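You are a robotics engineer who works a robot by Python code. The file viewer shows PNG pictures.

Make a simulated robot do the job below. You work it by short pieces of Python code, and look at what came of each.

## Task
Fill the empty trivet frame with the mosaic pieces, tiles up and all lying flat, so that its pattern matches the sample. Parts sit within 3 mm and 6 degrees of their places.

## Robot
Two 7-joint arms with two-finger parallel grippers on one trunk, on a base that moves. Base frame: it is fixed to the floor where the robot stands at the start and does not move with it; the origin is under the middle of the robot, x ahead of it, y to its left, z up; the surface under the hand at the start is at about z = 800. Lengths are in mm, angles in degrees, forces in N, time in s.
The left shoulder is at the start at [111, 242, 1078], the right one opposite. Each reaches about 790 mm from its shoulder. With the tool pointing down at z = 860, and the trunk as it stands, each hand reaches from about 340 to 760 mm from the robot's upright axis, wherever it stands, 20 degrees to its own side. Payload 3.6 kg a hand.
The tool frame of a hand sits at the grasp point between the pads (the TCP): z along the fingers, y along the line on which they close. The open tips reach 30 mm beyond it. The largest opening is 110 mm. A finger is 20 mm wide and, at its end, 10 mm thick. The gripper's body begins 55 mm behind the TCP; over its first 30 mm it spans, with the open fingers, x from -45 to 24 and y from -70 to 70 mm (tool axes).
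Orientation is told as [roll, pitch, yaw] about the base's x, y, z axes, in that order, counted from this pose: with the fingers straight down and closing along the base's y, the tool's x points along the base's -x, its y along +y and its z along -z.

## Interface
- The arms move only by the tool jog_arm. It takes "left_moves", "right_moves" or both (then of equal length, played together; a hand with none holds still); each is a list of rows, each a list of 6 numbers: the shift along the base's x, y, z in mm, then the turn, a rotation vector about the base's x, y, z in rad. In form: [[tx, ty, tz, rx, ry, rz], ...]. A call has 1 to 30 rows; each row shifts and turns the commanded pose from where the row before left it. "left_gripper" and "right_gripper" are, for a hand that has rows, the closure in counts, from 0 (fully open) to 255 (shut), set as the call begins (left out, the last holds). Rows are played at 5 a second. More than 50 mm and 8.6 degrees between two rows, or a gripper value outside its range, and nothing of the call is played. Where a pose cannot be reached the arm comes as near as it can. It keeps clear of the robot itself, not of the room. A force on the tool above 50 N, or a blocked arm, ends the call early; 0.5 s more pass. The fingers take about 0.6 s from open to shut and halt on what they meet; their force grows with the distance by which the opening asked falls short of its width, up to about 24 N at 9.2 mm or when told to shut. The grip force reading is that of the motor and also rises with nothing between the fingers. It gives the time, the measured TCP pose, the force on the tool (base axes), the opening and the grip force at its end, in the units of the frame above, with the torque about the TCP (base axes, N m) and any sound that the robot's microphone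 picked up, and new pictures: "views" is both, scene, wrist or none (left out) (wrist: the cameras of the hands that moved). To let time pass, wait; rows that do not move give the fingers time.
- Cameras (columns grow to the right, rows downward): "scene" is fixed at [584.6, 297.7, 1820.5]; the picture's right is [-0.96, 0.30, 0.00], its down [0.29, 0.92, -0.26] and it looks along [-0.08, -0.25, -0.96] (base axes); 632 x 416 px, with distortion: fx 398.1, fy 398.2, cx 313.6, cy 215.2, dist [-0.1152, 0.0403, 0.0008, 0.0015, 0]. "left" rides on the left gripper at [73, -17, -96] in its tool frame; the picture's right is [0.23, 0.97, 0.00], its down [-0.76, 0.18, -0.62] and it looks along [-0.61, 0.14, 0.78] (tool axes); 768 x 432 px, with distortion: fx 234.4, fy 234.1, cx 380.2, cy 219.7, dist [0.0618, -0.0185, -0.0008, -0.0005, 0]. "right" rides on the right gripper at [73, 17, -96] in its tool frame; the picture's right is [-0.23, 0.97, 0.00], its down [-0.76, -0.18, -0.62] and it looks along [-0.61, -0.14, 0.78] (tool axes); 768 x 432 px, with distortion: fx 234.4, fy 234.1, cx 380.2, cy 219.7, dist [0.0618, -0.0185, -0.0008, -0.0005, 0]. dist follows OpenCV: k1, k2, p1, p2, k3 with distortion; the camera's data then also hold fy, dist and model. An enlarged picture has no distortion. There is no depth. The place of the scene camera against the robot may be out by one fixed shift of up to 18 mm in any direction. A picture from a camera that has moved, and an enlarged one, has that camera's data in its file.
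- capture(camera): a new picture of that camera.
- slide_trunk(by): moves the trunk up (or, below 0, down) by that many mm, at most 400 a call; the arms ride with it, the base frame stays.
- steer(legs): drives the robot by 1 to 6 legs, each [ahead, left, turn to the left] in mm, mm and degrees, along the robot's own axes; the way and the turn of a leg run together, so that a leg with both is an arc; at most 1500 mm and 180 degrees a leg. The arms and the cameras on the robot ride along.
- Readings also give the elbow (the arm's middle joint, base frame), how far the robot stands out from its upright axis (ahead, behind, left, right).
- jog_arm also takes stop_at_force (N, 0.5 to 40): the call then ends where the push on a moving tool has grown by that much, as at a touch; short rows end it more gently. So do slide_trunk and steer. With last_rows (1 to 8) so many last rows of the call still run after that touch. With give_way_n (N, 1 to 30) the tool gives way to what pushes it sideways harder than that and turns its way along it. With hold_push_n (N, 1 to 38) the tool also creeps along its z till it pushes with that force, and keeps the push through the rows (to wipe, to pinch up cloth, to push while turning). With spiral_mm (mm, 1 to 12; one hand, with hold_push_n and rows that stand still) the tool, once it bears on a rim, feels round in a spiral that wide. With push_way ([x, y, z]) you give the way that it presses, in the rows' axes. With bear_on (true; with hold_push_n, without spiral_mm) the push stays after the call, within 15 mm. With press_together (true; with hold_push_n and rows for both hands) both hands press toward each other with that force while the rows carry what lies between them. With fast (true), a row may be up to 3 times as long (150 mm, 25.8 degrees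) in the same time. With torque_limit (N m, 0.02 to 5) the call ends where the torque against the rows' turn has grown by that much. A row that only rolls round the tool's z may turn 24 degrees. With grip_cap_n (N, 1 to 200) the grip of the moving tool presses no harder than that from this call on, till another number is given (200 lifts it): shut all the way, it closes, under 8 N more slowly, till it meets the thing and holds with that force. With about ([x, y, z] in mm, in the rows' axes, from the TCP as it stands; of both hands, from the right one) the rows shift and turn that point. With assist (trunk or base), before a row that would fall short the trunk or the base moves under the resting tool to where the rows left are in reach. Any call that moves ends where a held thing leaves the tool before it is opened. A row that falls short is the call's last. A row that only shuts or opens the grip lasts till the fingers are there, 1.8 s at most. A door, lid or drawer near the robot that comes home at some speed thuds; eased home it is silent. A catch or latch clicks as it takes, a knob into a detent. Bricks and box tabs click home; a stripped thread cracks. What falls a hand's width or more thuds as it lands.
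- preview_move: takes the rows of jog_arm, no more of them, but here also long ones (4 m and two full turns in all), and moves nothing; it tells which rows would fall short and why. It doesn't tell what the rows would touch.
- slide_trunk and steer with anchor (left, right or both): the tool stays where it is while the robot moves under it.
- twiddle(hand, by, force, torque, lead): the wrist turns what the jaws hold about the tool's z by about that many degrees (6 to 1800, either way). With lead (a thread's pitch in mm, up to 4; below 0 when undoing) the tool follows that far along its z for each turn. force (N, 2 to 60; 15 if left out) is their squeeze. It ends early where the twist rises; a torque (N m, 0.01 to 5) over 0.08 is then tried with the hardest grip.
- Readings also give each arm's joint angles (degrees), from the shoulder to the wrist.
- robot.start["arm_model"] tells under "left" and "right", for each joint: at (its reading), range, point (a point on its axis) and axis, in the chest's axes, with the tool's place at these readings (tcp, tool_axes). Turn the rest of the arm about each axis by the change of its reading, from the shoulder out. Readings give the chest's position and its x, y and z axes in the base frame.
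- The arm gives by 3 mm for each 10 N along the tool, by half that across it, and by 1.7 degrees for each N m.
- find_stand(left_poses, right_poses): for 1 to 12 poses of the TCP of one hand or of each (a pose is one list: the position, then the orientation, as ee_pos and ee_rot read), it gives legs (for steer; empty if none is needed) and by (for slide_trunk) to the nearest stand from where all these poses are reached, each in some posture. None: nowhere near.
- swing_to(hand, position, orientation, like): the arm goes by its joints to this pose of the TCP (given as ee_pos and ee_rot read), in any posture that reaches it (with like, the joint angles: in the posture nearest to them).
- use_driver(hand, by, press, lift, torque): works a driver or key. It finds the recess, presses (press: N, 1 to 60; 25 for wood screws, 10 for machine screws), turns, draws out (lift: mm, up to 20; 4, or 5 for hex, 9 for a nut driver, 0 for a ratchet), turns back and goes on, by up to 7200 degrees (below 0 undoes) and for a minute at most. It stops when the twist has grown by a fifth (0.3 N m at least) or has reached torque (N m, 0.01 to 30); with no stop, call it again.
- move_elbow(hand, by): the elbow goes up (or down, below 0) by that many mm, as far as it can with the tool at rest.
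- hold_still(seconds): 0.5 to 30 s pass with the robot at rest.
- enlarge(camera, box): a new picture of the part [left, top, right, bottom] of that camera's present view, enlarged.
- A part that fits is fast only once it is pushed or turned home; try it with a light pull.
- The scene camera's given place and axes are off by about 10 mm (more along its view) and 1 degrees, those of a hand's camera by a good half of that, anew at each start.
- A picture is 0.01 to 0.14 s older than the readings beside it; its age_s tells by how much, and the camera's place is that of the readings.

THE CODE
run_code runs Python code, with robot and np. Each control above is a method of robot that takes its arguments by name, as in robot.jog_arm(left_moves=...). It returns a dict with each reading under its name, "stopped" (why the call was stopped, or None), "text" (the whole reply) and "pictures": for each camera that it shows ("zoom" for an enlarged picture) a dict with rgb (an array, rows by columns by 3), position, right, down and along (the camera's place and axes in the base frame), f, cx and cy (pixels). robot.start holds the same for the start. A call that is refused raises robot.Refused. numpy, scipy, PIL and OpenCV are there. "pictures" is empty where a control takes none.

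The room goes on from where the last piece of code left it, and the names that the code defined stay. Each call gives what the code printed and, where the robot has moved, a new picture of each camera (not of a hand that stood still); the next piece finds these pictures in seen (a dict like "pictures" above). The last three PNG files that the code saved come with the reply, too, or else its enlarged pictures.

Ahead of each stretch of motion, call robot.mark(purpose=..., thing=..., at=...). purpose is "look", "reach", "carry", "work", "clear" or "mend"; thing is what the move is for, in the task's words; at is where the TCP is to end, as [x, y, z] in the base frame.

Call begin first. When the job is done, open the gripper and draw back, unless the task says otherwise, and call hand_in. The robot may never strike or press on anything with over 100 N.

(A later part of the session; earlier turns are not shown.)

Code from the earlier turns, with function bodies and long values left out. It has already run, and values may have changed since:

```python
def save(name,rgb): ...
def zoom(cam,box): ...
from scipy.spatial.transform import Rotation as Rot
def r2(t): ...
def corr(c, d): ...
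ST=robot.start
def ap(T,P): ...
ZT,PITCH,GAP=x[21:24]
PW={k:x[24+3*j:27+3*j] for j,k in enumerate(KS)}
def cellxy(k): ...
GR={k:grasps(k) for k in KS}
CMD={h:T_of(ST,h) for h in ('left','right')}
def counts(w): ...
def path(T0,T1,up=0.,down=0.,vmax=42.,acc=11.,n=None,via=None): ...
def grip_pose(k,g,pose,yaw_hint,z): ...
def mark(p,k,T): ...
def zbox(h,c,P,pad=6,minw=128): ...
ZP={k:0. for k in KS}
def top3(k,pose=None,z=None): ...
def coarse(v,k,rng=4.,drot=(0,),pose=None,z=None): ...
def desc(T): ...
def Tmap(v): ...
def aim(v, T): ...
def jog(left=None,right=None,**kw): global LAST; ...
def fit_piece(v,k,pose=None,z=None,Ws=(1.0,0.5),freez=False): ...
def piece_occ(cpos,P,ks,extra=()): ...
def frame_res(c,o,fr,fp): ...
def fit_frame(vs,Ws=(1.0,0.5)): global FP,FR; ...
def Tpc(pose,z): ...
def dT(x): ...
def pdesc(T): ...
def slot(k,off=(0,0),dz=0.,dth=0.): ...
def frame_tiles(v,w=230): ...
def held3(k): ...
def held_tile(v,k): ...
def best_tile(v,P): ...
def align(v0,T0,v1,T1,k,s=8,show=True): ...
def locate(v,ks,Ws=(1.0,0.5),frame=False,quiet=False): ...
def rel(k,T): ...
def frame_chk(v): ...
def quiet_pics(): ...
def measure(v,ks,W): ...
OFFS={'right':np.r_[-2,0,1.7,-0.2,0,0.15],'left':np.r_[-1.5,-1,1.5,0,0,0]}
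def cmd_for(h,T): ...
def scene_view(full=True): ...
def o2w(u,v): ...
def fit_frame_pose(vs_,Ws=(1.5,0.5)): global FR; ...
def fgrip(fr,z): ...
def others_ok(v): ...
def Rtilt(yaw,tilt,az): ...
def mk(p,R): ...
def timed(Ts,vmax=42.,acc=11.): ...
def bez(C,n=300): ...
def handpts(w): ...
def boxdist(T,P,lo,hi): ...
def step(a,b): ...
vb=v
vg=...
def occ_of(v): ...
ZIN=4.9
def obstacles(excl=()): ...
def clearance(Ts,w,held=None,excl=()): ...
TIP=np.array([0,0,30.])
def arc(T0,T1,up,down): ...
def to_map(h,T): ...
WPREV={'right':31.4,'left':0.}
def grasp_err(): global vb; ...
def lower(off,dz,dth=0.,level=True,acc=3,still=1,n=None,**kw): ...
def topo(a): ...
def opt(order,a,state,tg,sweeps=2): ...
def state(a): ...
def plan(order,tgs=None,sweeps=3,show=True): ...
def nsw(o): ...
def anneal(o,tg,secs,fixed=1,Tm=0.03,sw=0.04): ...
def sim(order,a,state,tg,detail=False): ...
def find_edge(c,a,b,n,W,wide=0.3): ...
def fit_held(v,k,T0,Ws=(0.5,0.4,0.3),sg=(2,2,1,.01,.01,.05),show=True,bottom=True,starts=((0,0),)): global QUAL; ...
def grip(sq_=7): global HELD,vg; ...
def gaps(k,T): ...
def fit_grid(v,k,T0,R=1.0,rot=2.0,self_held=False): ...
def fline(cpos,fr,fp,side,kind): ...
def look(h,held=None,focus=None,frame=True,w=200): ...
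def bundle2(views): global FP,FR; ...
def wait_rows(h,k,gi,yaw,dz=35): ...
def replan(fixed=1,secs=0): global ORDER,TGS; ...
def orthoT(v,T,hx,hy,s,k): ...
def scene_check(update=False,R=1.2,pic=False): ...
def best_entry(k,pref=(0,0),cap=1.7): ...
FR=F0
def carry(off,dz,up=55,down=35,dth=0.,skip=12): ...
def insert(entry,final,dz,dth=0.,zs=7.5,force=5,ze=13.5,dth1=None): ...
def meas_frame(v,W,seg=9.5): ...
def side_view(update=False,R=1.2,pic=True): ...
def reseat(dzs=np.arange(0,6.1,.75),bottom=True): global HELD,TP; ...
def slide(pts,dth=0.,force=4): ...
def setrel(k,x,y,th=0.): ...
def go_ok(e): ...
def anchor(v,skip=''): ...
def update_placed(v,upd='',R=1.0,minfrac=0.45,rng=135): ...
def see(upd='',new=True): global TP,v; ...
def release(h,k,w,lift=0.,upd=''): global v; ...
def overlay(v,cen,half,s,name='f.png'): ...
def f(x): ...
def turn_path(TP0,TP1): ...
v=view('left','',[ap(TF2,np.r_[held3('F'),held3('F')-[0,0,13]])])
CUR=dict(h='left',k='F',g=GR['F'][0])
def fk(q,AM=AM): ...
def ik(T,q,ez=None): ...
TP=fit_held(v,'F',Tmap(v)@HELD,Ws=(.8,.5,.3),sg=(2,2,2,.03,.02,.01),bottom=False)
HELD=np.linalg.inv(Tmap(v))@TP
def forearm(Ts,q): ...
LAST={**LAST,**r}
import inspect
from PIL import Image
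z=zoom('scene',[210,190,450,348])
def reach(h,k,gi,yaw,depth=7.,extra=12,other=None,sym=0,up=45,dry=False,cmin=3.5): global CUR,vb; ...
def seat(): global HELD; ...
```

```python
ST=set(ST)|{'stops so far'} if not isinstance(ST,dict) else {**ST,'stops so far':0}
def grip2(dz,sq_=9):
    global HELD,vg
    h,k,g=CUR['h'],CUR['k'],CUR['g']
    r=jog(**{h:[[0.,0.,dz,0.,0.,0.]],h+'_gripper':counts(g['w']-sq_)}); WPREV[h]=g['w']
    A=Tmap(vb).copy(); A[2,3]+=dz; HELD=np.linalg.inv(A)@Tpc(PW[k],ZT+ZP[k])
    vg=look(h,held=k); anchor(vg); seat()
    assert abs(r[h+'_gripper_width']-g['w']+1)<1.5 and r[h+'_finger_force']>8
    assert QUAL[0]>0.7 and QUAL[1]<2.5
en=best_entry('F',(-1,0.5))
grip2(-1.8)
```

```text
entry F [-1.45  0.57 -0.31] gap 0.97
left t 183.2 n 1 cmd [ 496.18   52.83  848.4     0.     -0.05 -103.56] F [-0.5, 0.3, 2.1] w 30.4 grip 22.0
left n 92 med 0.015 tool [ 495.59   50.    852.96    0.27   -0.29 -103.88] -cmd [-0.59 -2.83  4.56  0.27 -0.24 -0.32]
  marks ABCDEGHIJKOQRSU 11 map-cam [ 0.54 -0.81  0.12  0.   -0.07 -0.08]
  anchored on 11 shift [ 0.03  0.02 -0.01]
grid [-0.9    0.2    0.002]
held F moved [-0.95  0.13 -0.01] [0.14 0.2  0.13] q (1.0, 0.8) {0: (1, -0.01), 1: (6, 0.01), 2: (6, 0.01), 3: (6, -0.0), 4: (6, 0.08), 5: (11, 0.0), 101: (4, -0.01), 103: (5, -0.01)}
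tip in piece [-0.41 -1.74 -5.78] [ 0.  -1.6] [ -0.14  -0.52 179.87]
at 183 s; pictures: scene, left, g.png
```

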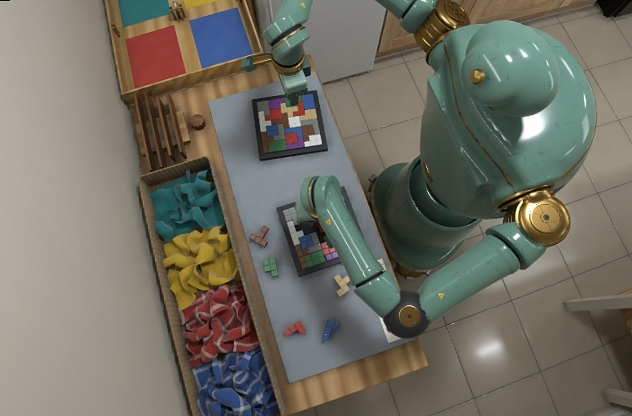

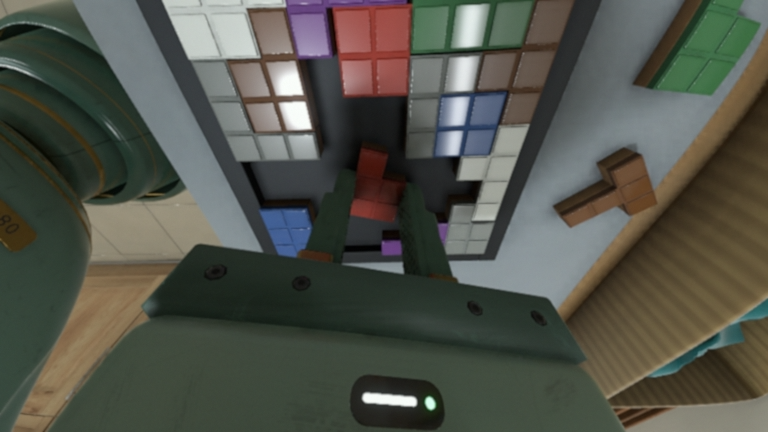

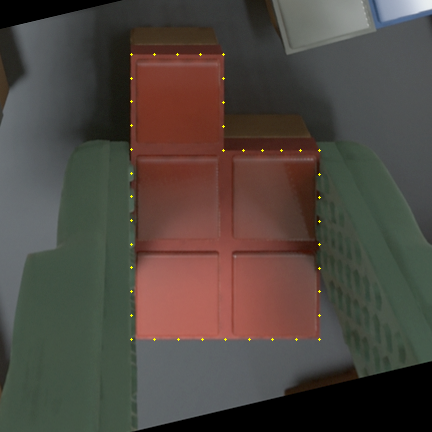

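```python
def carry(off,dz,up=55,down=35,dth=0.,skip=12,vmax=36.,acc=8.):
    h,k=CUR['h'],CUR['k']; T1=slot(k,off,dz,np.radians(dth))@np.linalg.inv(HELD)
    Ts=arc(CMD[h],cmd_for(h,T1),up,down); cl=clearance([to_map(h,T) for T in Ts[skip::3]],CUR['g']['w'],held=k); print('clearance',cl); assert cl[0]>1.9
    fa=forearm(Ts[::30]+[Ts[-1]],np.array(LAST[h+'_joint angles'])); print('elbow z',fa[:,2].min(),'j7',fa[[0,-1],-1]); assert fa[:,2].min()>930 and np.abs(fa[:,-1]).max()<160
    rows=timed(Ts,vmax,acc); pv=robot.preview_move(**{h+'_moves':rows})['text']; assert 'every row' in pv,pv
    mark('carry',k,slot(k,(0,0),3)@np.linalg.inv(HELD)); r=jog(**{h:rows}); assert not r['stopped']; print('elbow',r[h+'_elbow']); see()
carry(en[:2],15.8,up=32,down=14,dth=en[2])
```

```text
clearance (2.7, 'B')
elbow z 994.0 j7 [ 12. -61.]
left t 186.4 n 14 cmd [ 531.07   44.01  867.22   -0.13   -0.57 -178.91] F [0.8, 0.5, 0.1] w 30.4 grip 21.2
elbow [410.8, 298.4, 997.4]
left n 56 med 0.019 tool [ 530.84   41.87  871.45   -0.19   -0.68 -179.25] -cmd [-0.23 -2.14  4.23 -0.06 -0.11 -0.34]
  marks ABCDEGIJKM 7 map-cam [-0.04 -1.68  0.47 -0.1   0.   -0.03]
  anchored on 7 shift [-0.07 -0.01  0.01]
seat check [-0.04  0.    0.3 ]
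frame {(1, 0): (12, -0.0), (3, 0): (5, -0.03)}
placed  A(0.50,0.33,-0.1) D(1.04,0.51,0.0) E(0.26,0.36,-0.3) G(0.87,0.17,-0.2) B(0.26,0.71,-0.3) K(1.19,0.57,-0.2) C(0.63,-0.44,0.1)
AT F [-0.95 -0.41 18.47 -0.05 -0.18 -0.56] tips over rest top 12.49 gaps {'B': 1.61, 'C': 0.36, 'I': 0.01}
at 186 s; pictures: scene, left, f.png
```

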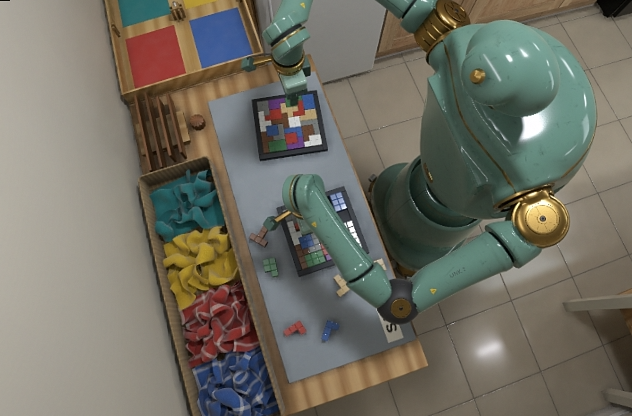

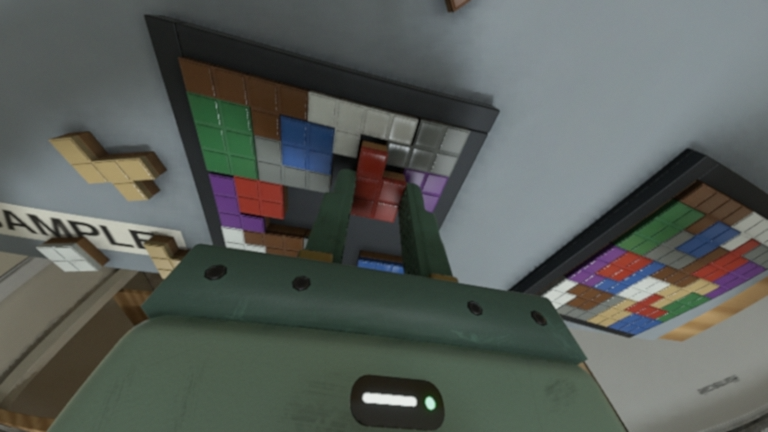

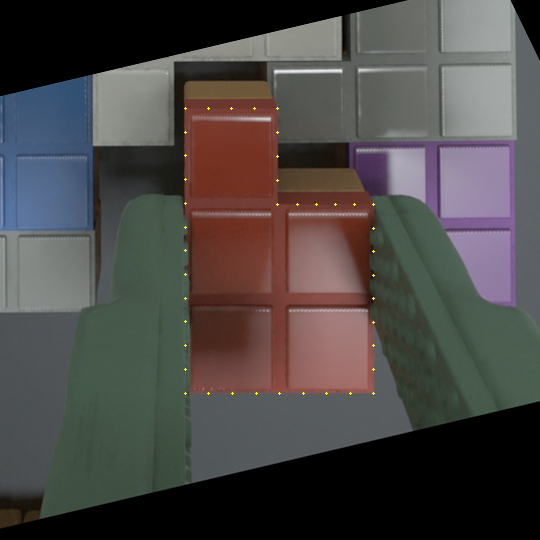

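```python
OFFS['left']=np.array([-0.4,-2.3,3.9,0.05,-0.15,-0.3])
insert(en[:2],(0.7,-0.85),7.3,dth=-0.2,zs=11.5,dth1=0.)
```

```text
left t 188.4 n 8 cmd [ 532.82   43.58  856.28   -0.08   -0.4  -178.35] F [-0.3, 0.5, 0.4] w 30.4 grip 21.7
left n 57 med 0.014 tool [ 531.79   42.04  860.02   -0.21   -0.63 -178.69] -cmd [-1.03 -1.54  3.74 -0.13 -0.23 -0.34]
  marks ABCDEGIJKM 8 map-cam [-0.25 -0.41  1.99 -0.04  0.03 -0.07]
  anchored on 7 shift [-0.02 -0.06 -0.01]
seat check [-0.04  0.    0.3 ]
frame {(1, 0): (11, -0.01), (3, 0): (7, -0.01)}
placed  A(0.50,0.35,-0.1) D(1.05,0.51,0.0) E(0.27,0.38,-0.2) G(0.86,0.22,-0.2) B(0.26,0.73,-0.3) K(1.18,0.59,-0.2) C(0.61,-0.46,0.1)
AT F [ 0.   -0.29  7.01 -0.06 -0.11  0.01] tips over rest top 1.04 gaps {'B': 0.74, 'C': 0.73, 'I': 0.15}
at 188 s; pictures: scene, left, f.png
```

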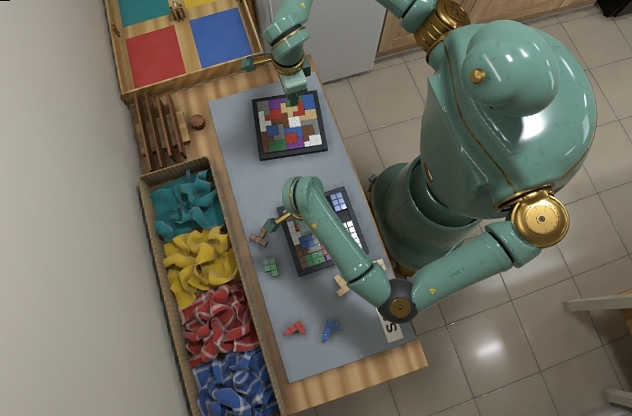

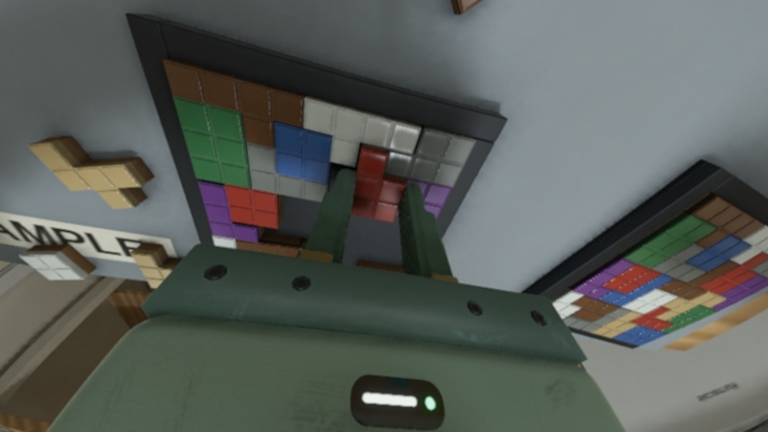

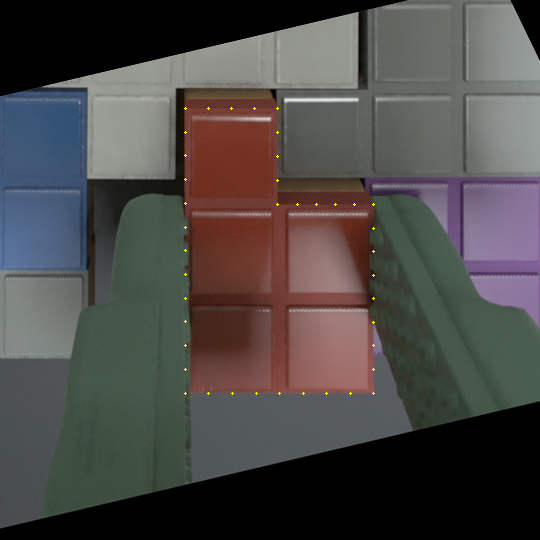

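```python
lower((0.6,-0.85),7.2,level=False,n=1,still=0)
```

```text
left t 189.0 n 1 cmd [ 533.43   43.03  856.47   -0.08   -0.4  -178.36] F [0.4, 0.6, -0.1] w 30.4 grip 21.7
left n 57 med 0.017 tool [ 532.32   41.06  860.42   -0.19   -0.66 -178.71] -cmd [-1.11 -1.97  3.95 -0.11 -0.26 -0.35]
  marks ABCDEGIJKM 8 map-cam [-0.39 -0.77  2.26 -0.02  0.05 -0.03]
  anchored on 7 shift [ 0.05 -0.03 -0.03]
seat check [-0.04  0.    0.3 ]
frame {(1, 0): (11, 0.0), (3, 0): (7, -0.03)}
placed  A(0.50,0.35,-0.1) D(1.05,0.52,0.0) E(0.25,0.39,-0.5) G(0.86,0.22,-0.3) B(0.27,0.74,-0.3) K(1.18,0.59,-0.2) C(0.61,-0.52,0.0)
AT F [ 0.57 -1.27  7.41 -0.04 -0.14  0.  ] tips over rest top 1.44 gaps {'B': 0.16, 'C': -0.24, 'I': -0.81}
at 189 s; pictures: scene, f.png
```

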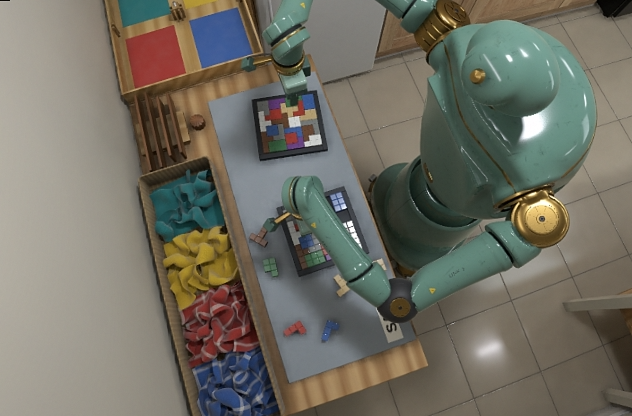

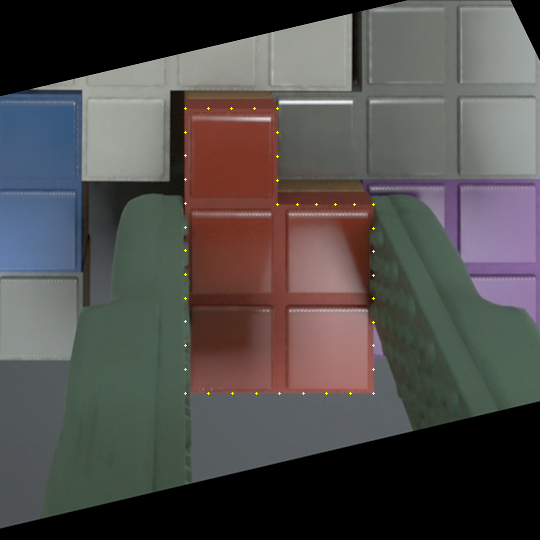

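```python
release('left','F',40,upd='IC')
```

```text
left t 189.6 n 1 cmd [ 533.43   43.03  856.47   -0.08   -0.4  -178.36] F [0.0, -0.1, 0.5] w 40.8 grip 0.2
NOTE None {'left_mean force': [0.12, 0.15, 0.01], 'right_mean force': [0.0, 0.07, 0.07]}
left n 54 med 0.016 tool [ 532.91   40.89  860.88   -0.15   -0.65 -178.72] -cmd [-0.52 -2.14  4.41 -0.07 -0.25 -0.36]
  marks ABCDEFGIJKM 8 map-cam [-0.37 -0.37  1.43 -0.05  0.05 -0.03]
  anchored on 6 shift [ 0.09 -0.02 -0.01]
frame {(1, 0): (9, -0.01), (3, 0): (6, -0.02)}
placed  A(0.50,0.33,-0.1) D(1.04,0.53,0.1) E(0.27,0.36,-0.2) G(0.88,0.20,-0.2) B(0.29,0.72,-0.3) K(1.20,0.57,-0.2) C(0.63,-0.54,0.0) I(0.54,-0.60,-0.1 off -0.59,-0.70) F(0.76,-0.95,0.5 off 0.19,0.31)
LIES F [ 0.76 -0.95  0.   -0.    0.    0.45] free fit [ 1.12 -0.99  0.57  0.1   0.07  0.61] (0.76, 0.3) {'B': -0.0, 'C': 0.26, 'I': 0.04}
at 190 s; pictures: scene, left, f.png
```

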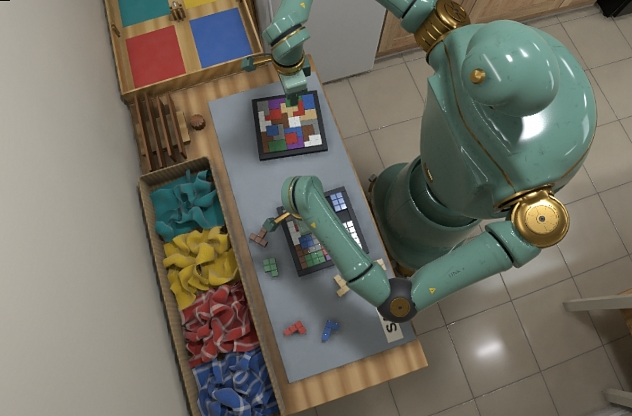

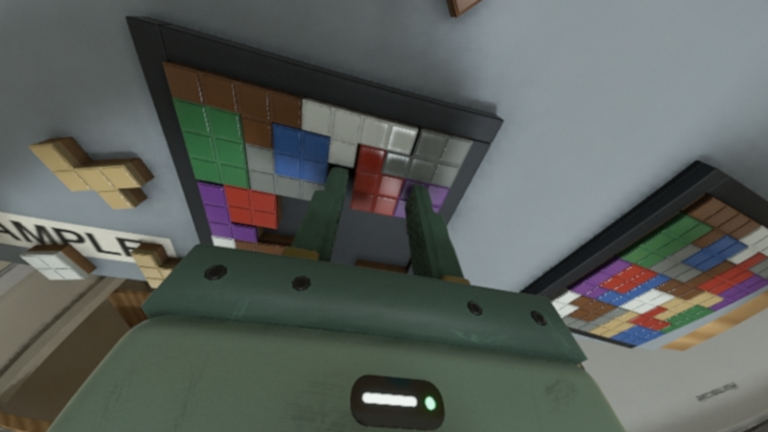

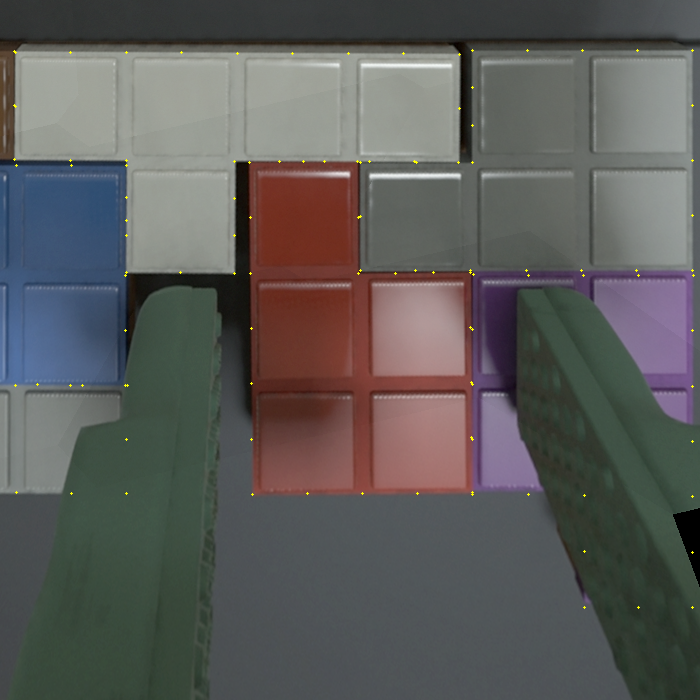

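```python
for k_ in ('left_mean force','right_mean force'): 
    ST=set(ST)|{k_} if not isinstance(ST,dict) else {**ST,k_:0}
setrel('I',1.1,-0.6,-0.1)
c2=corr(v['c'],v['d'])
vn=dict(v); vn['tiles']=[zbox('left',c2,np.r_[top3('N'),top3('N')-[0,0,13]],pad=14)]
p=coarse(vn,'N',rng=8,drot=np.arange(-30,30.1,1.5)); p2=fit_piece(vn,'N',p); print((p2[0]*[1,1,57.3]).round(1),p2[2:],(PW['N']*[1,1,57.3]).round(1))
Image.fromarray(vn['tiles'][0]['rgb']).save('a.png')
z=zoom('scene',[330,230,450,309]); Image.fromarray(z['rgb']).save('b.png')
g=dict(GR['T'][0]); 
for gy in (6.5,4.5,3,1.5):
    g['g']=np.array([3.2,gy]); TG=grip_pose('T',g,np.r_[slot('T',(-0.3,0.8))[:2,3],FR[2]],-87,ZT+ZIN+30-2.5)
    print(gy,[clearance([TG],w,excl=['T']) for w in (47.4,55)], [clearance([TG],w,excl=['T','S']) for w in (47.4,55)])
en=best_entry('T',(0,0))
```

```text
[381.4 291.4 106.4] (16, np.float64(0.011)) [381.5 290.  105.1]
6.5 [(-0.4, 'S'), (1.7, 'rail')] [(1.7, 'rail'), (1.7, 'rail')]
4.5 [(0.3, 'S'), (1.7, 'rail')] [(1.7, 'rail'), (1.7, 'rail')]
3 [(1.7, 'rail'), (1.7, 'rail')] [(1.7, 'rail'), (1.7, 'rail')]
1.5 [(1.7, 'rail'), (1.7, 'rail')] [(1.7, 'rail'), (1.7, 'rail')]
entry T [ 1.8   0.27 -0.19] gap 1.24
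at 190 s; pictures: a.png, b.png
```

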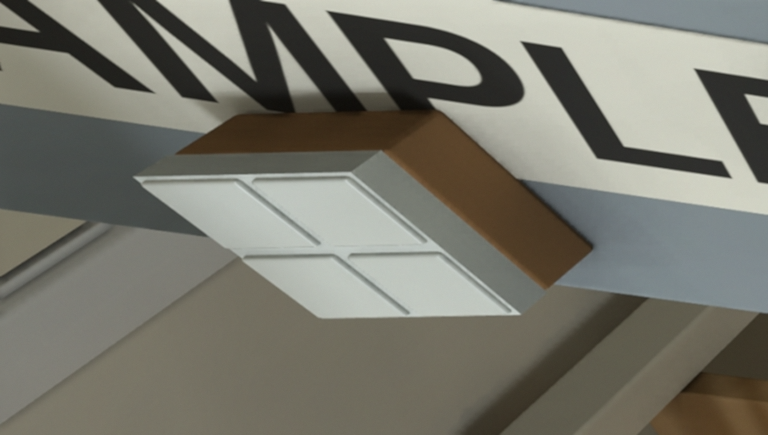

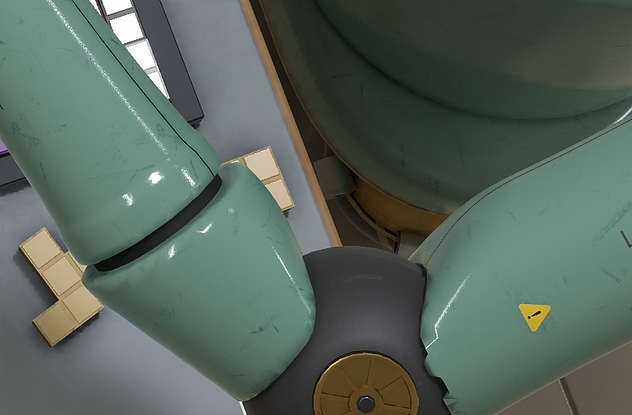

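```python
PW['N']=np.array([382.2,291.1,np.radians(106.4)])
GR['T'][0]['g']=np.array([3.2,2.8])
OFFS['left']=np.array([-0.6,-2.1,3.9,0.0,-0.2,-0.33])
e=reach('left','T',0,-87,depth=6.5,extra=12,up=45)
if go_ok(e):
    grip(sq_=9); carry(en[:2],15.8,dth=en[2],up=50,down=30)
```

```text
opening 59.4 split False clearance (1.1, 'I') (5.8, 'T')
elbow z [ 989. 1001. 1012. 1024. 1036. 1047. 1055. 1059. 1057. 1051. 1042.] j7 [-62. -60. -54. -44. -29. -13.   3.  15.  23.  26.  25.]
left t 193.2 n 16 cmd [396.49 211.06 843.45  -0.     0.2  -86.8 ] F [-1.1, -0.3, -0.3] w 59.5 grip 0.1
elbow [306.9, 483.4, 1043.9] [94.8, 56.1, -87.9, 133.7, 117.0, -109.1, 25.5]
left n 93 med 0.024 tool [396.69 208.63 847.62   0.23   0.43 -87.13] -cmd [ 0.2  -2.43  4.17  0.23  0.23 -0.33]
  marks LMNT 7 map-cam [ 0.09 -1.7   1.97 -0.03  0.09 -0.11]
grasp error (tool axes, +z deeper) [-0.24  0.56 -0.28  0.23  0.43  0.  ]
left t 193.8 n 1 cmd [396.49 211.06 843.45  -0.     0.2  -86.8 ] F [-0.5, 0.3, 0.2] w 46.7 grip 19.1
grid [-0.17  -0.05  -0.004]
held T moved [-0.13 -0.16 -0.17] [ 0.04 -0.11 -0.17] q (1.0, 0.7) {0: (12, -0.01), 1: (6, -0.01), 2: (6, -0.01), 4: (16, 0.0), 104: (16, 0.0)}
tip in piece [ 3.31  2.73 -6.06] [3.2 2.8] [  0.21   0.11 -89.83]
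clearance (3.1, 'S')
elbow z 1042.0 j7 [25. 36.]
left t 196.2 n 10 cmd [441.81  62.67 864.59   0.21   0.32 -88.27] F [0.6, -0.3, -0.1] w 46.7 grip 19.3
elbow [406.3, 346.7, 1059.5]
left n 72 med 0.024 tool [442.41  60.36 868.79   0.28   0.34 -88.61] -cmd [ 0.6  -2.31  4.2   0.07  0.02 -0.34]
  marks ABCDEFGJKOQRSU 10 map-cam [ 0.54 -1.7   1.58 -0.02  0.   -0.06]
  anchored on 10 shift [-0.12  0.08 -0.1 ]
seat check [-0.01 -0.02  0.05]
frame {(0, 0): (17, -0.02), (1, 0): (7, 0.01), (2, 0): (9, 0.0), (3, 1): (3, 0.09)}
placed  Q(-0.27,0.49,0.1) R(-0.01,0.78,1.4) S(0.16,1.02,-0.1) J(-0.79,0.10,0.1) D(1.89,0.45,0.1 off 0.83,-0.02) E(1.00,0.35,-0.1 off 0.74,-0.03) G(1.70,0.17,-0.3 off 0.80,-0.02) K(1.33,0.53,-0.3)
AT T [ 2.84  0.09 16.05  0.04  0.18 -0.21] tips over rest top 9.77 gaps {'U': 1.07, 'S': 1.44, 'near': 3.18}
at 196 s; pictures: scene, left, g.png, f.png
```

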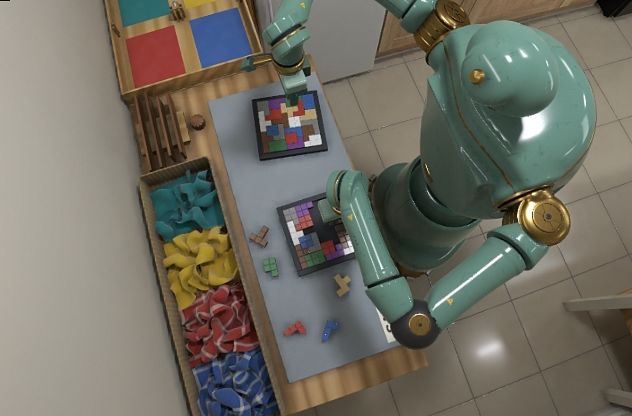

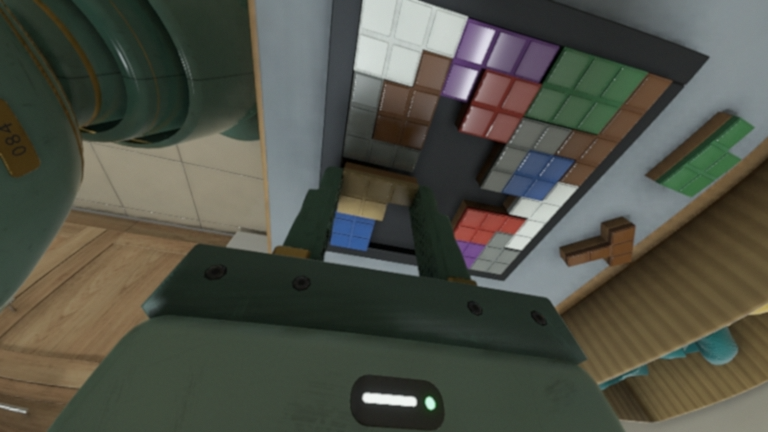

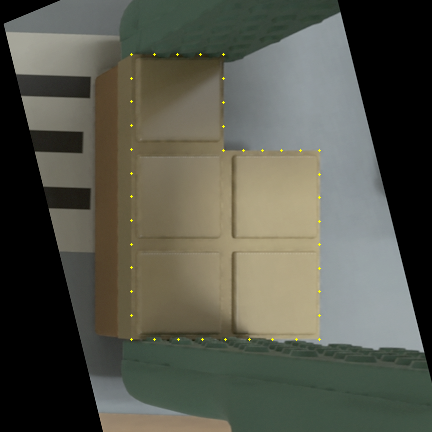

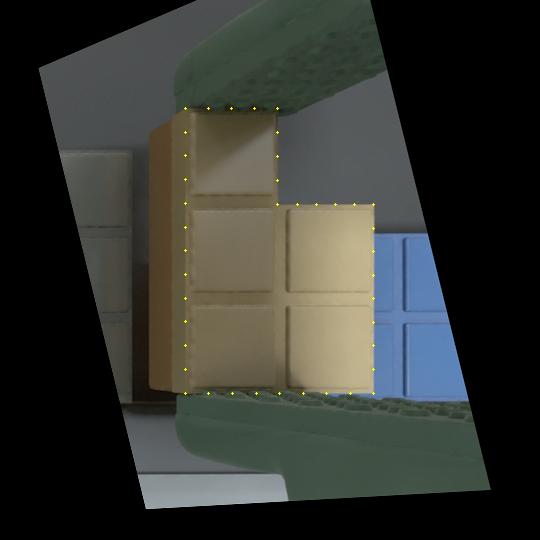

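```python
print([ (j,rel(j,Tpc(PW[j],ZT+ZIN))[[0,1,5]]) for j in 'DEG'])
insert((1.9,0.3),(-0.3,1.1),3.6,dth=-0.15,zs=8.2,dth1=-0.05)
```

```text
[('D', array([1.06, 0.47, 0.  ])), ('E', array([ 0.26,  0.38, -0.25])), ('G', array([ 0.9,  0.2, -0.2]))]
left t 198.2 n 8 cmd [438.56  63.63 852.32   0.17   0.14 -88.11] F [1.0, -0.8, 0.6] w 46.7 grip 19.3
left n 36 med 0.013 tool [439.04  60.46 856.19   0.3    0.27 -88.55] -cmd [ 0.48 -3.17  3.87  0.13  0.13 -0.44]
  marks ABCDEFGJKQRSU 10 map-cam [-0.23 -0.79  1.89 -0.03  0.03 -0.11]
  anchored on 10 shift [ 0.03  0.14 -0.02]
seat check [ 0.01  0.   -0.05]
frame {(0, 0): (16, -0.01), (1, 0): (4, 0.0), (2, 0): (6, -0.0), (3, 1): (2, -0.01)}
placed  Q(-0.31,0.49,0.1) R(-0.03,0.78,1.4) S(0.18,1.02,-0.1) J(-0.79,0.08,0.1) D(1.89,0.45,0.1 off 0.83,-0.02) E(0.99,0.36,-0.1 off 0.73,-0.02) G(1.70,0.17,-0.4 off 0.80,-0.02) K(1.31,0.51,-0.3)
AT T [-0.45  0.32  3.52  0.06  0.16 -0.18] tips over rest top -2.74 gaps {'U': 1.28, 'S': 1.21, 'near': -0.1}
at 198 s; pictures: scene, left, f.png
```

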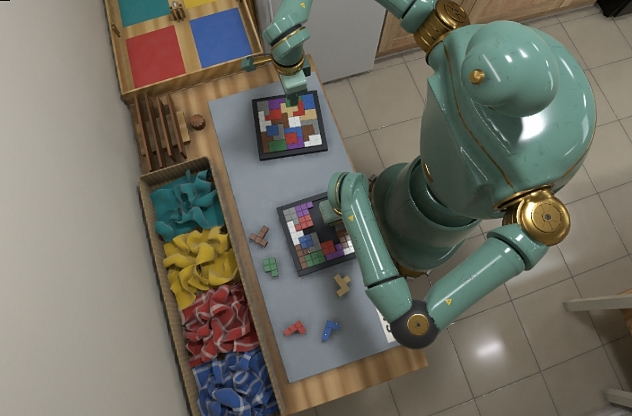

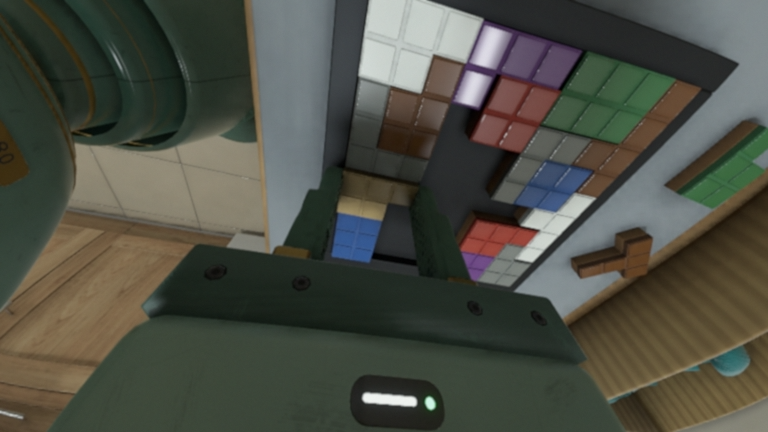

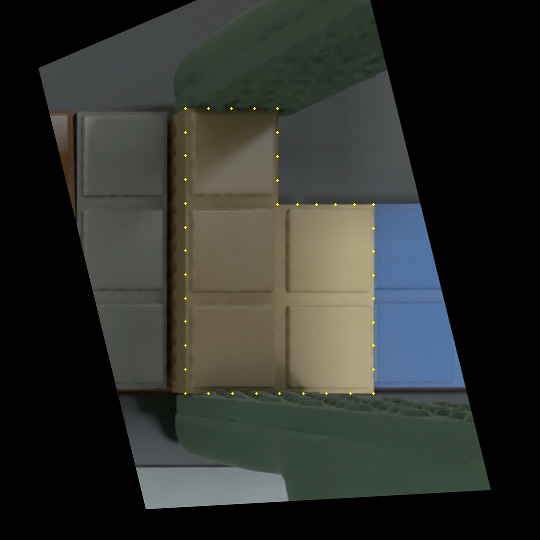

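```python
lower((-0.3,1.25),3.4,dth=-0.1,level=False,n=1,still=0)
d=rel('T',TP)
if 0.6<d[1]<1.9 and abs(d[0])<0.8: release('left','T',55,upd='S')
```

```text
left t 198.7 n 1 cmd [438.69  64.58 852.19   0.17   0.14 -88.04] F [0.3, 0.2, -0.4] w 46.7 grip 19.3
left n 33 med 0.005 tool [439.02  61.58 856.56   0.27   0.29 -88.6 ] -cmd [ 0.33 -3.    4.37  0.1   0.15 -0.56]
  marks ABCDEFGJKQRSU 10 map-cam [ 0.29 -0.7  -0.23 -0.05 -0.04  0.  ]
  anchored on 10 shift [ 0.    0.05 -0.03]
seat check [-0.01 -0.02  0.05]
frame {(0, 0): (17, -0.01), (1, 0): (6, 0.01), (2, 0): (2, -0.01), (3, 1): (2, 0.0)}
placed  Q(-0.32,0.51,0.1) R(-0.03,0.78,1.4) S(0.18,1.06,-0.2) J(-0.79,0.10,0.1) D(1.89,0.45,0.1 off 0.83,-0.02) E(1.01,0.36,-0.1 off 0.75,-0.02) G(1.70,0.17,-0.4 off 0.80,-0.02) K(1.31,0.53,-0.3)
AT T [-0.45  1.39  3.87  0.05  0.16 -0.2 ] tips over rest top -2.41 gaps {'U': 2.35, 'S': 0.15, 'near': -0.1}
left t 199.7 n 1 cmd [438.69  64.58 852.19   0.17   0.14 -88.04] F [0.6, 0.5, 0.2] w 54.7 grip 0.1
left n 34 med 0.007 tool [439.58  61.65 856.2    0.27   0.33 -88.62] -cmd [ 0.89 -2.93  4.01  0.1   0.19 -0.58]
  marks ABCDEFGJKQRSTU 10 map-cam [ 0.68 -1.05  0.94 -0.06 -0.03 -0.04]
  anchored on 10 shift [-0.05  0.05 -0.07]
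frame {(0, 0): (17, -0.02), (1, 0): (6, -0.0), (2, 0): (5, 0.0)}
placed  U(0.17,-0.33,-0.1) Q(-0.29,0.54,0.1) R(-0.03,0.80,1.4) S(0.16,1.03,-0.1) J(-0.79,0.10,0.1) D(1.89,0.45,0.1 off 0.83,-0.02) E(1.01,0.34,-0.1 off 0.75,-0.04) G(1.71,0.15,-0.3 off 0.81,-0.04) K(1.31,0.53,-0.3) T(-0.40,1.55,0.0)
LIES T [-0.4   1.55  0.   -0.    0.    0.  ] free fit [-0.38  1.61  0.09  0.03  0.2  -0.09] (1.0, 0.1) {'U': 2.55, 'S': 0.01, 'near': 0.04}
at 200 s; pictures: scene, left, f.png
```

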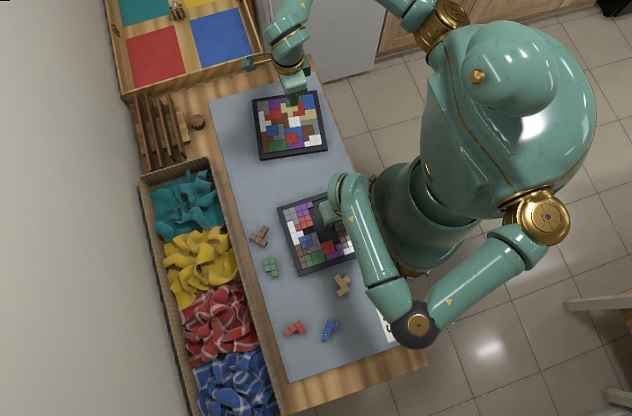

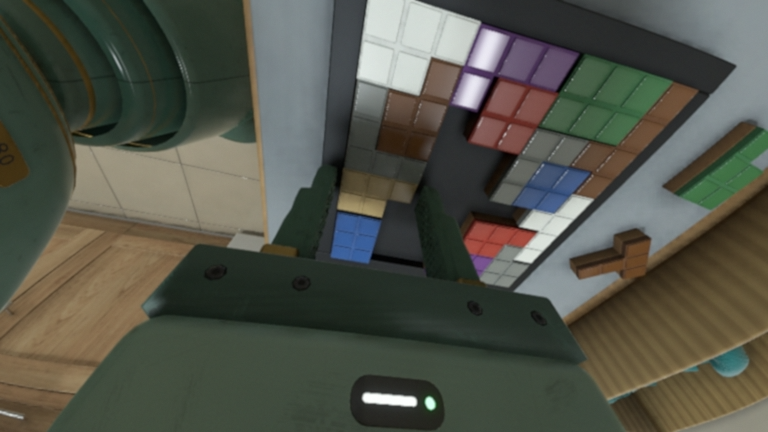

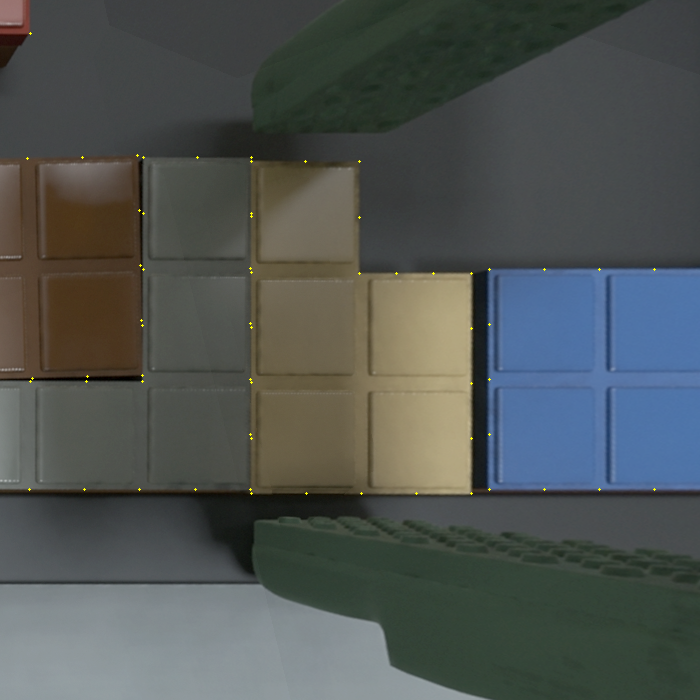

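```python
GR['P'][2]['g']=np.array([-2.5,-4.])
en=best_entry('P',(0.5,0.5))
OFFS['left']=np.array([0.2,-2.4,3.9,0.05,0.0,-0.35])
e=reach('left','P',2,-74,depth=6.5,extra=12,up=45)
if go_ok(e):
    grip(sq_=9); OFFS['left']=np.array([-0.5,-2.1,3.9,0.0,-0.2,-0.33]); carry(en[:2],15.8,dth=en[2],up=55,down=30)
```

```text
entry P [ 2.41 -0.82  0.02] gap 2.85
opening 59.4 split False clearance (1.6, 'rail') (5.8, 'P')
elbow z [1046. 1058. 1065. 1067. 1066. 1063. 1059. 1054. 1049. 1042. 1034.] j7 [36. 36. 35. 31. 25. 18. 11.  4. -2. -5. -7.]
left t 202.5 n 12 cmd [635.48 289.16 843.45  -0.05  -0.   -73.59] F [0.7, -1.7, -0.6] w 59.8 grip 0.1
elbow [371.2, 405.6, 1035.5] [94.3, 37.4, -78.6, 68.8, 116.9, -111.9, -7.3]
left n 95 med 0.022 tool [635.94 285.75 847.44   0.04   0.19 -74.27] -cmd [ 0.46 -3.41  3.99  0.09  0.19 -0.68]
  marks LMP 4 map-cam [-1.2  -1.39  0.71 -0.05  0.09 -0.06]
grasp error (tool axes, +z deeper) [-0.99 -0.11 -0.1   0.04  0.19 -0.33]
left t 203.3 n 1 cmd [635.48 289.16 843.45  -0.05  -0.   -73.59] F [-0.3, -0.3, 0.8] w 46.6 grip 21.5
grid [-0.21   0.21  -0.003]
held P moved [-0.33  0.18 -0.16] [-0.03  0.08 -0.07] q (1.0, 0.6) {1: (12, -0.0), 2: (6, 0.01), 3: (6, 0.01), 4: (4, 0.03), 5: (17, -0.01), 101: (10, -0.01), 103: (4, -0.02)}
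tip in piece [-3.15 -4.18 -6.25] [-2.5 -4. ] [   0.03   -0.17 -179.93]
clearance (4.0, 'U')
elbow z 1000.0 j7 [ -7. -47.]
left t 207.3 n 19 cmd [ 459.64   33.62  864.4     0.03    0.03 -178.16] F [0.0, 0.3, 0.2] w 46.6 grip 21.3
elbow [408.1, 308.6, 1003.9]
left n 61 med 0.013 tool [ 459.2    31.09  868.95    0.23    0.1  -178.23] -cmd [-0.44 -2.53  4.55  0.2   0.07 -0.07]
  marks CDEFGIJKMQRSTU 9 map-cam [-0.77 -0.42  0.51  0.02  0.09 -0.07]
  anchored on 8 shift [ 0.25 -0.06 -0.07]
seat check [ 0.07  0.03 -0.1 ]
frame {(1, 0): (11, -0.01), (2, 0): (11, -0.03), (3, 0): (10, 0.01)}
placed  R(0.03,0.95,1.1) S(0.12,1.06,0.0) J(-0.85,0.13,0.1) G(0.89,0.10,-0.2) K(1.31,1.33,-0.2 off -0.08,0.83) I(1.13,-0.58,-0.1) F(0.74,-0.99,0.7)
AT P [ 2.48 -1.22 16.45  0.21  0.32  0.31] tips over rest top 10.02 gaps {'U': 2.82, 'T': 3.29}
at 207 s; pictures: scene, left, g.png, f.png
```

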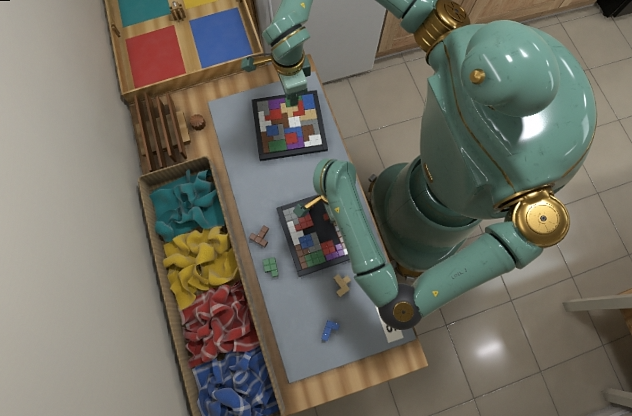

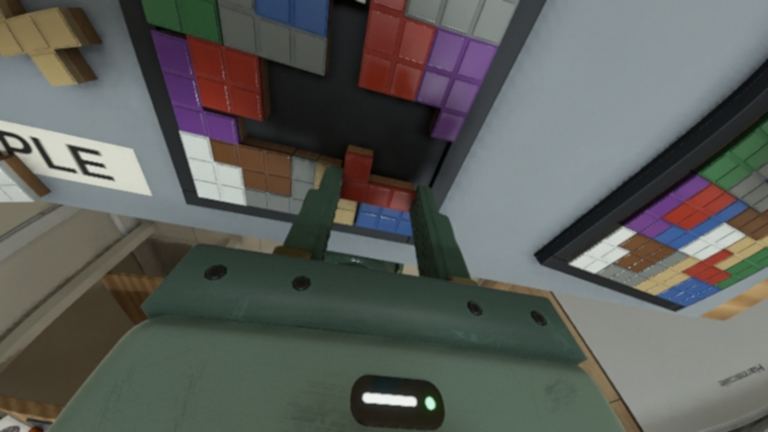

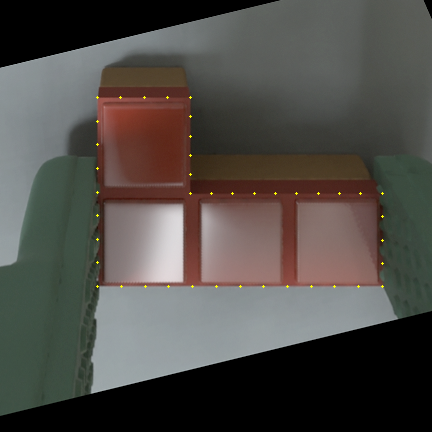

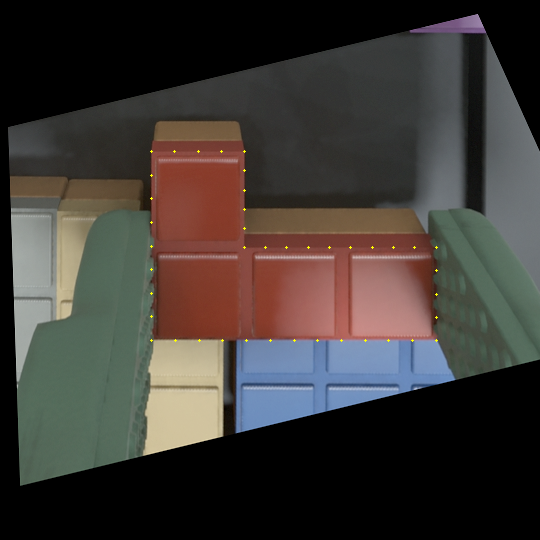

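```python
insert((1.5,0.2),(-0.8,1.6),7.8,dth=0.,zs=12.0,force=4)
```

```text
left t 208.9 n 7 cmd [ 456.14   36.46  856.2    -0.18   -0.28 -178.47] F [-0.1, 0.6, -0.9] w 46.6 grip 21.3
left n 59 med 0.011 tool [ 455.64   34.04  860.33    0.04   -0.32 -178.72] -cmd [-0.5  -2.42  4.13  0.22 -0.04 -0.25]
  marks EFGIJKMQRSTU 10 map-cam [ 0.5  -0.6   1.43  0.    0.06  0.  ]
  anchored on 8 shift [ 0.21 -0.06 -0.05]
seat check [ 0.04  0.03 -0.05]
frame {(1, 0): (11, -0.03), (2, 0): (12, -0.04), (3, 0): (10, 0.02)}
placed  Q(-0.38,0.61,0.0) R(0.01,0.95,1.1) S(0.08,1.78,-0.1 off -0.08,0.75) J(-0.83,0.12,0.1) G(0.89,0.10,-0.2) K(1.32,0.57,-0.3) I(1.11,-0.58,-0.1) F(0.74,-0.99,0.6)
AT P [-0.83  1.71  7.85  0.02 -0.11 -0.19] tips over rest top 1.51 gaps {'U': -0.48, 'T': 0.17}
at 209 s; pictures: scene, left, f.png
```

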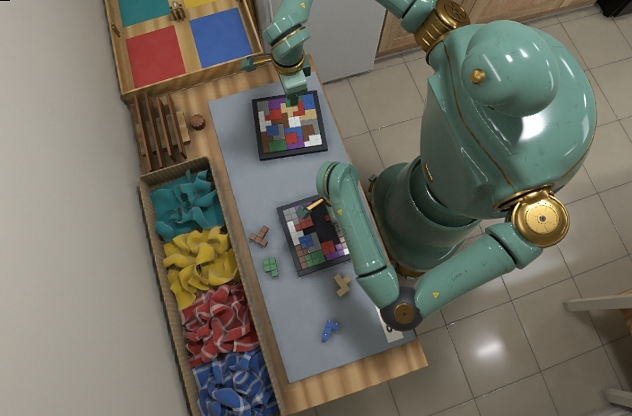

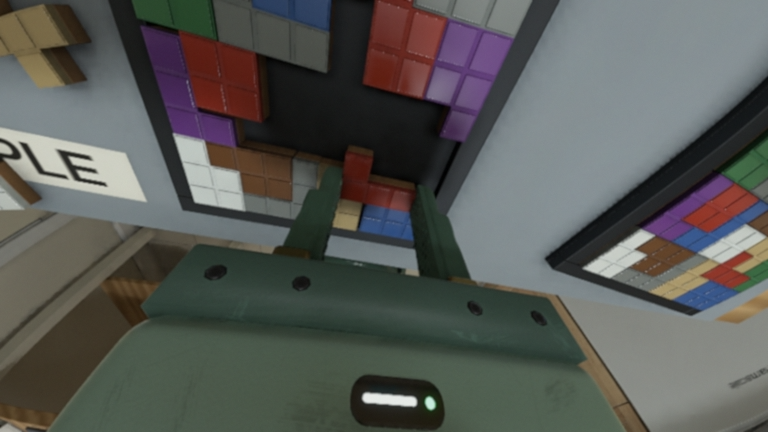

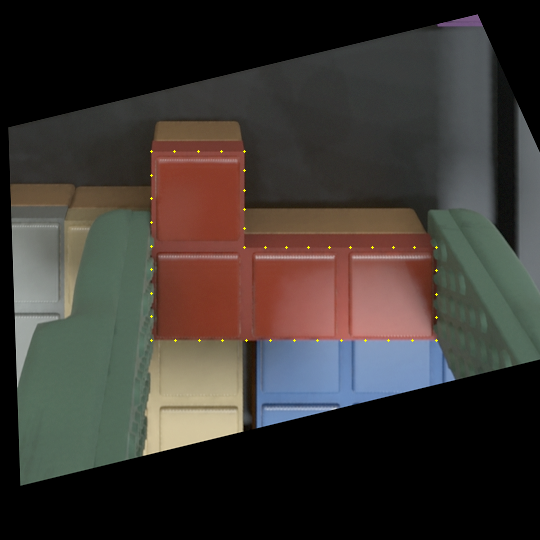

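```python
setrel('U',-0.35,-0.38,-0.1)
release('left','P',55,upd='U')
```

```text
left t 209.5 n 1 cmd [ 456.14   36.46  856.2    -0.18   -0.28 -178.47] F [0.3, -0.3, -1.0] w 54.5 grip 0.1
left n 60 med 0.016 tool [ 455.58   35.22  860.81    0.02   -0.28 -178.71] -cmd [-0.56 -1.24  4.61  0.2   0.   -0.24]
  marks CEFGIJKMPQRSTU 9 map-cam [-1.02 -0.26  0.7   0.04  0.12 -0.11]
  anchored on 8 shift [ 0.12 -0.07 -0.05]
frame {(1, 0): (11, 0.0), (2, 0): (12, -0.03), (3, 0): (9, 0.02)}
placed  U(-0.07,-0.26,-0.2 off 0.28,0.13) Q(-0.38,0.64,0.0) R(0.03,0.95,1.1) J(-0.84,0.15,0.1) G(0.89,0.13,-0.2) K(1.30,0.62,-0.3) I(1.18,-0.56,0.0) F(0.72,-0.96,0.6) T(-0.50,1.10,-1.5 off -0.10,-0.45) P(-1.15,1.89,-0.2 off -0.31,0.17)
LIES P [-1.15  1.89  0.   -0.    0.   -0.19] free fit [-1.06  1.92  0.1  -0.46 -0.2  -0.08] (1.0, 0.3) {'U': -0.59, 'T': -0.14}
at 210 s; pictures: scene, left, f.png
```

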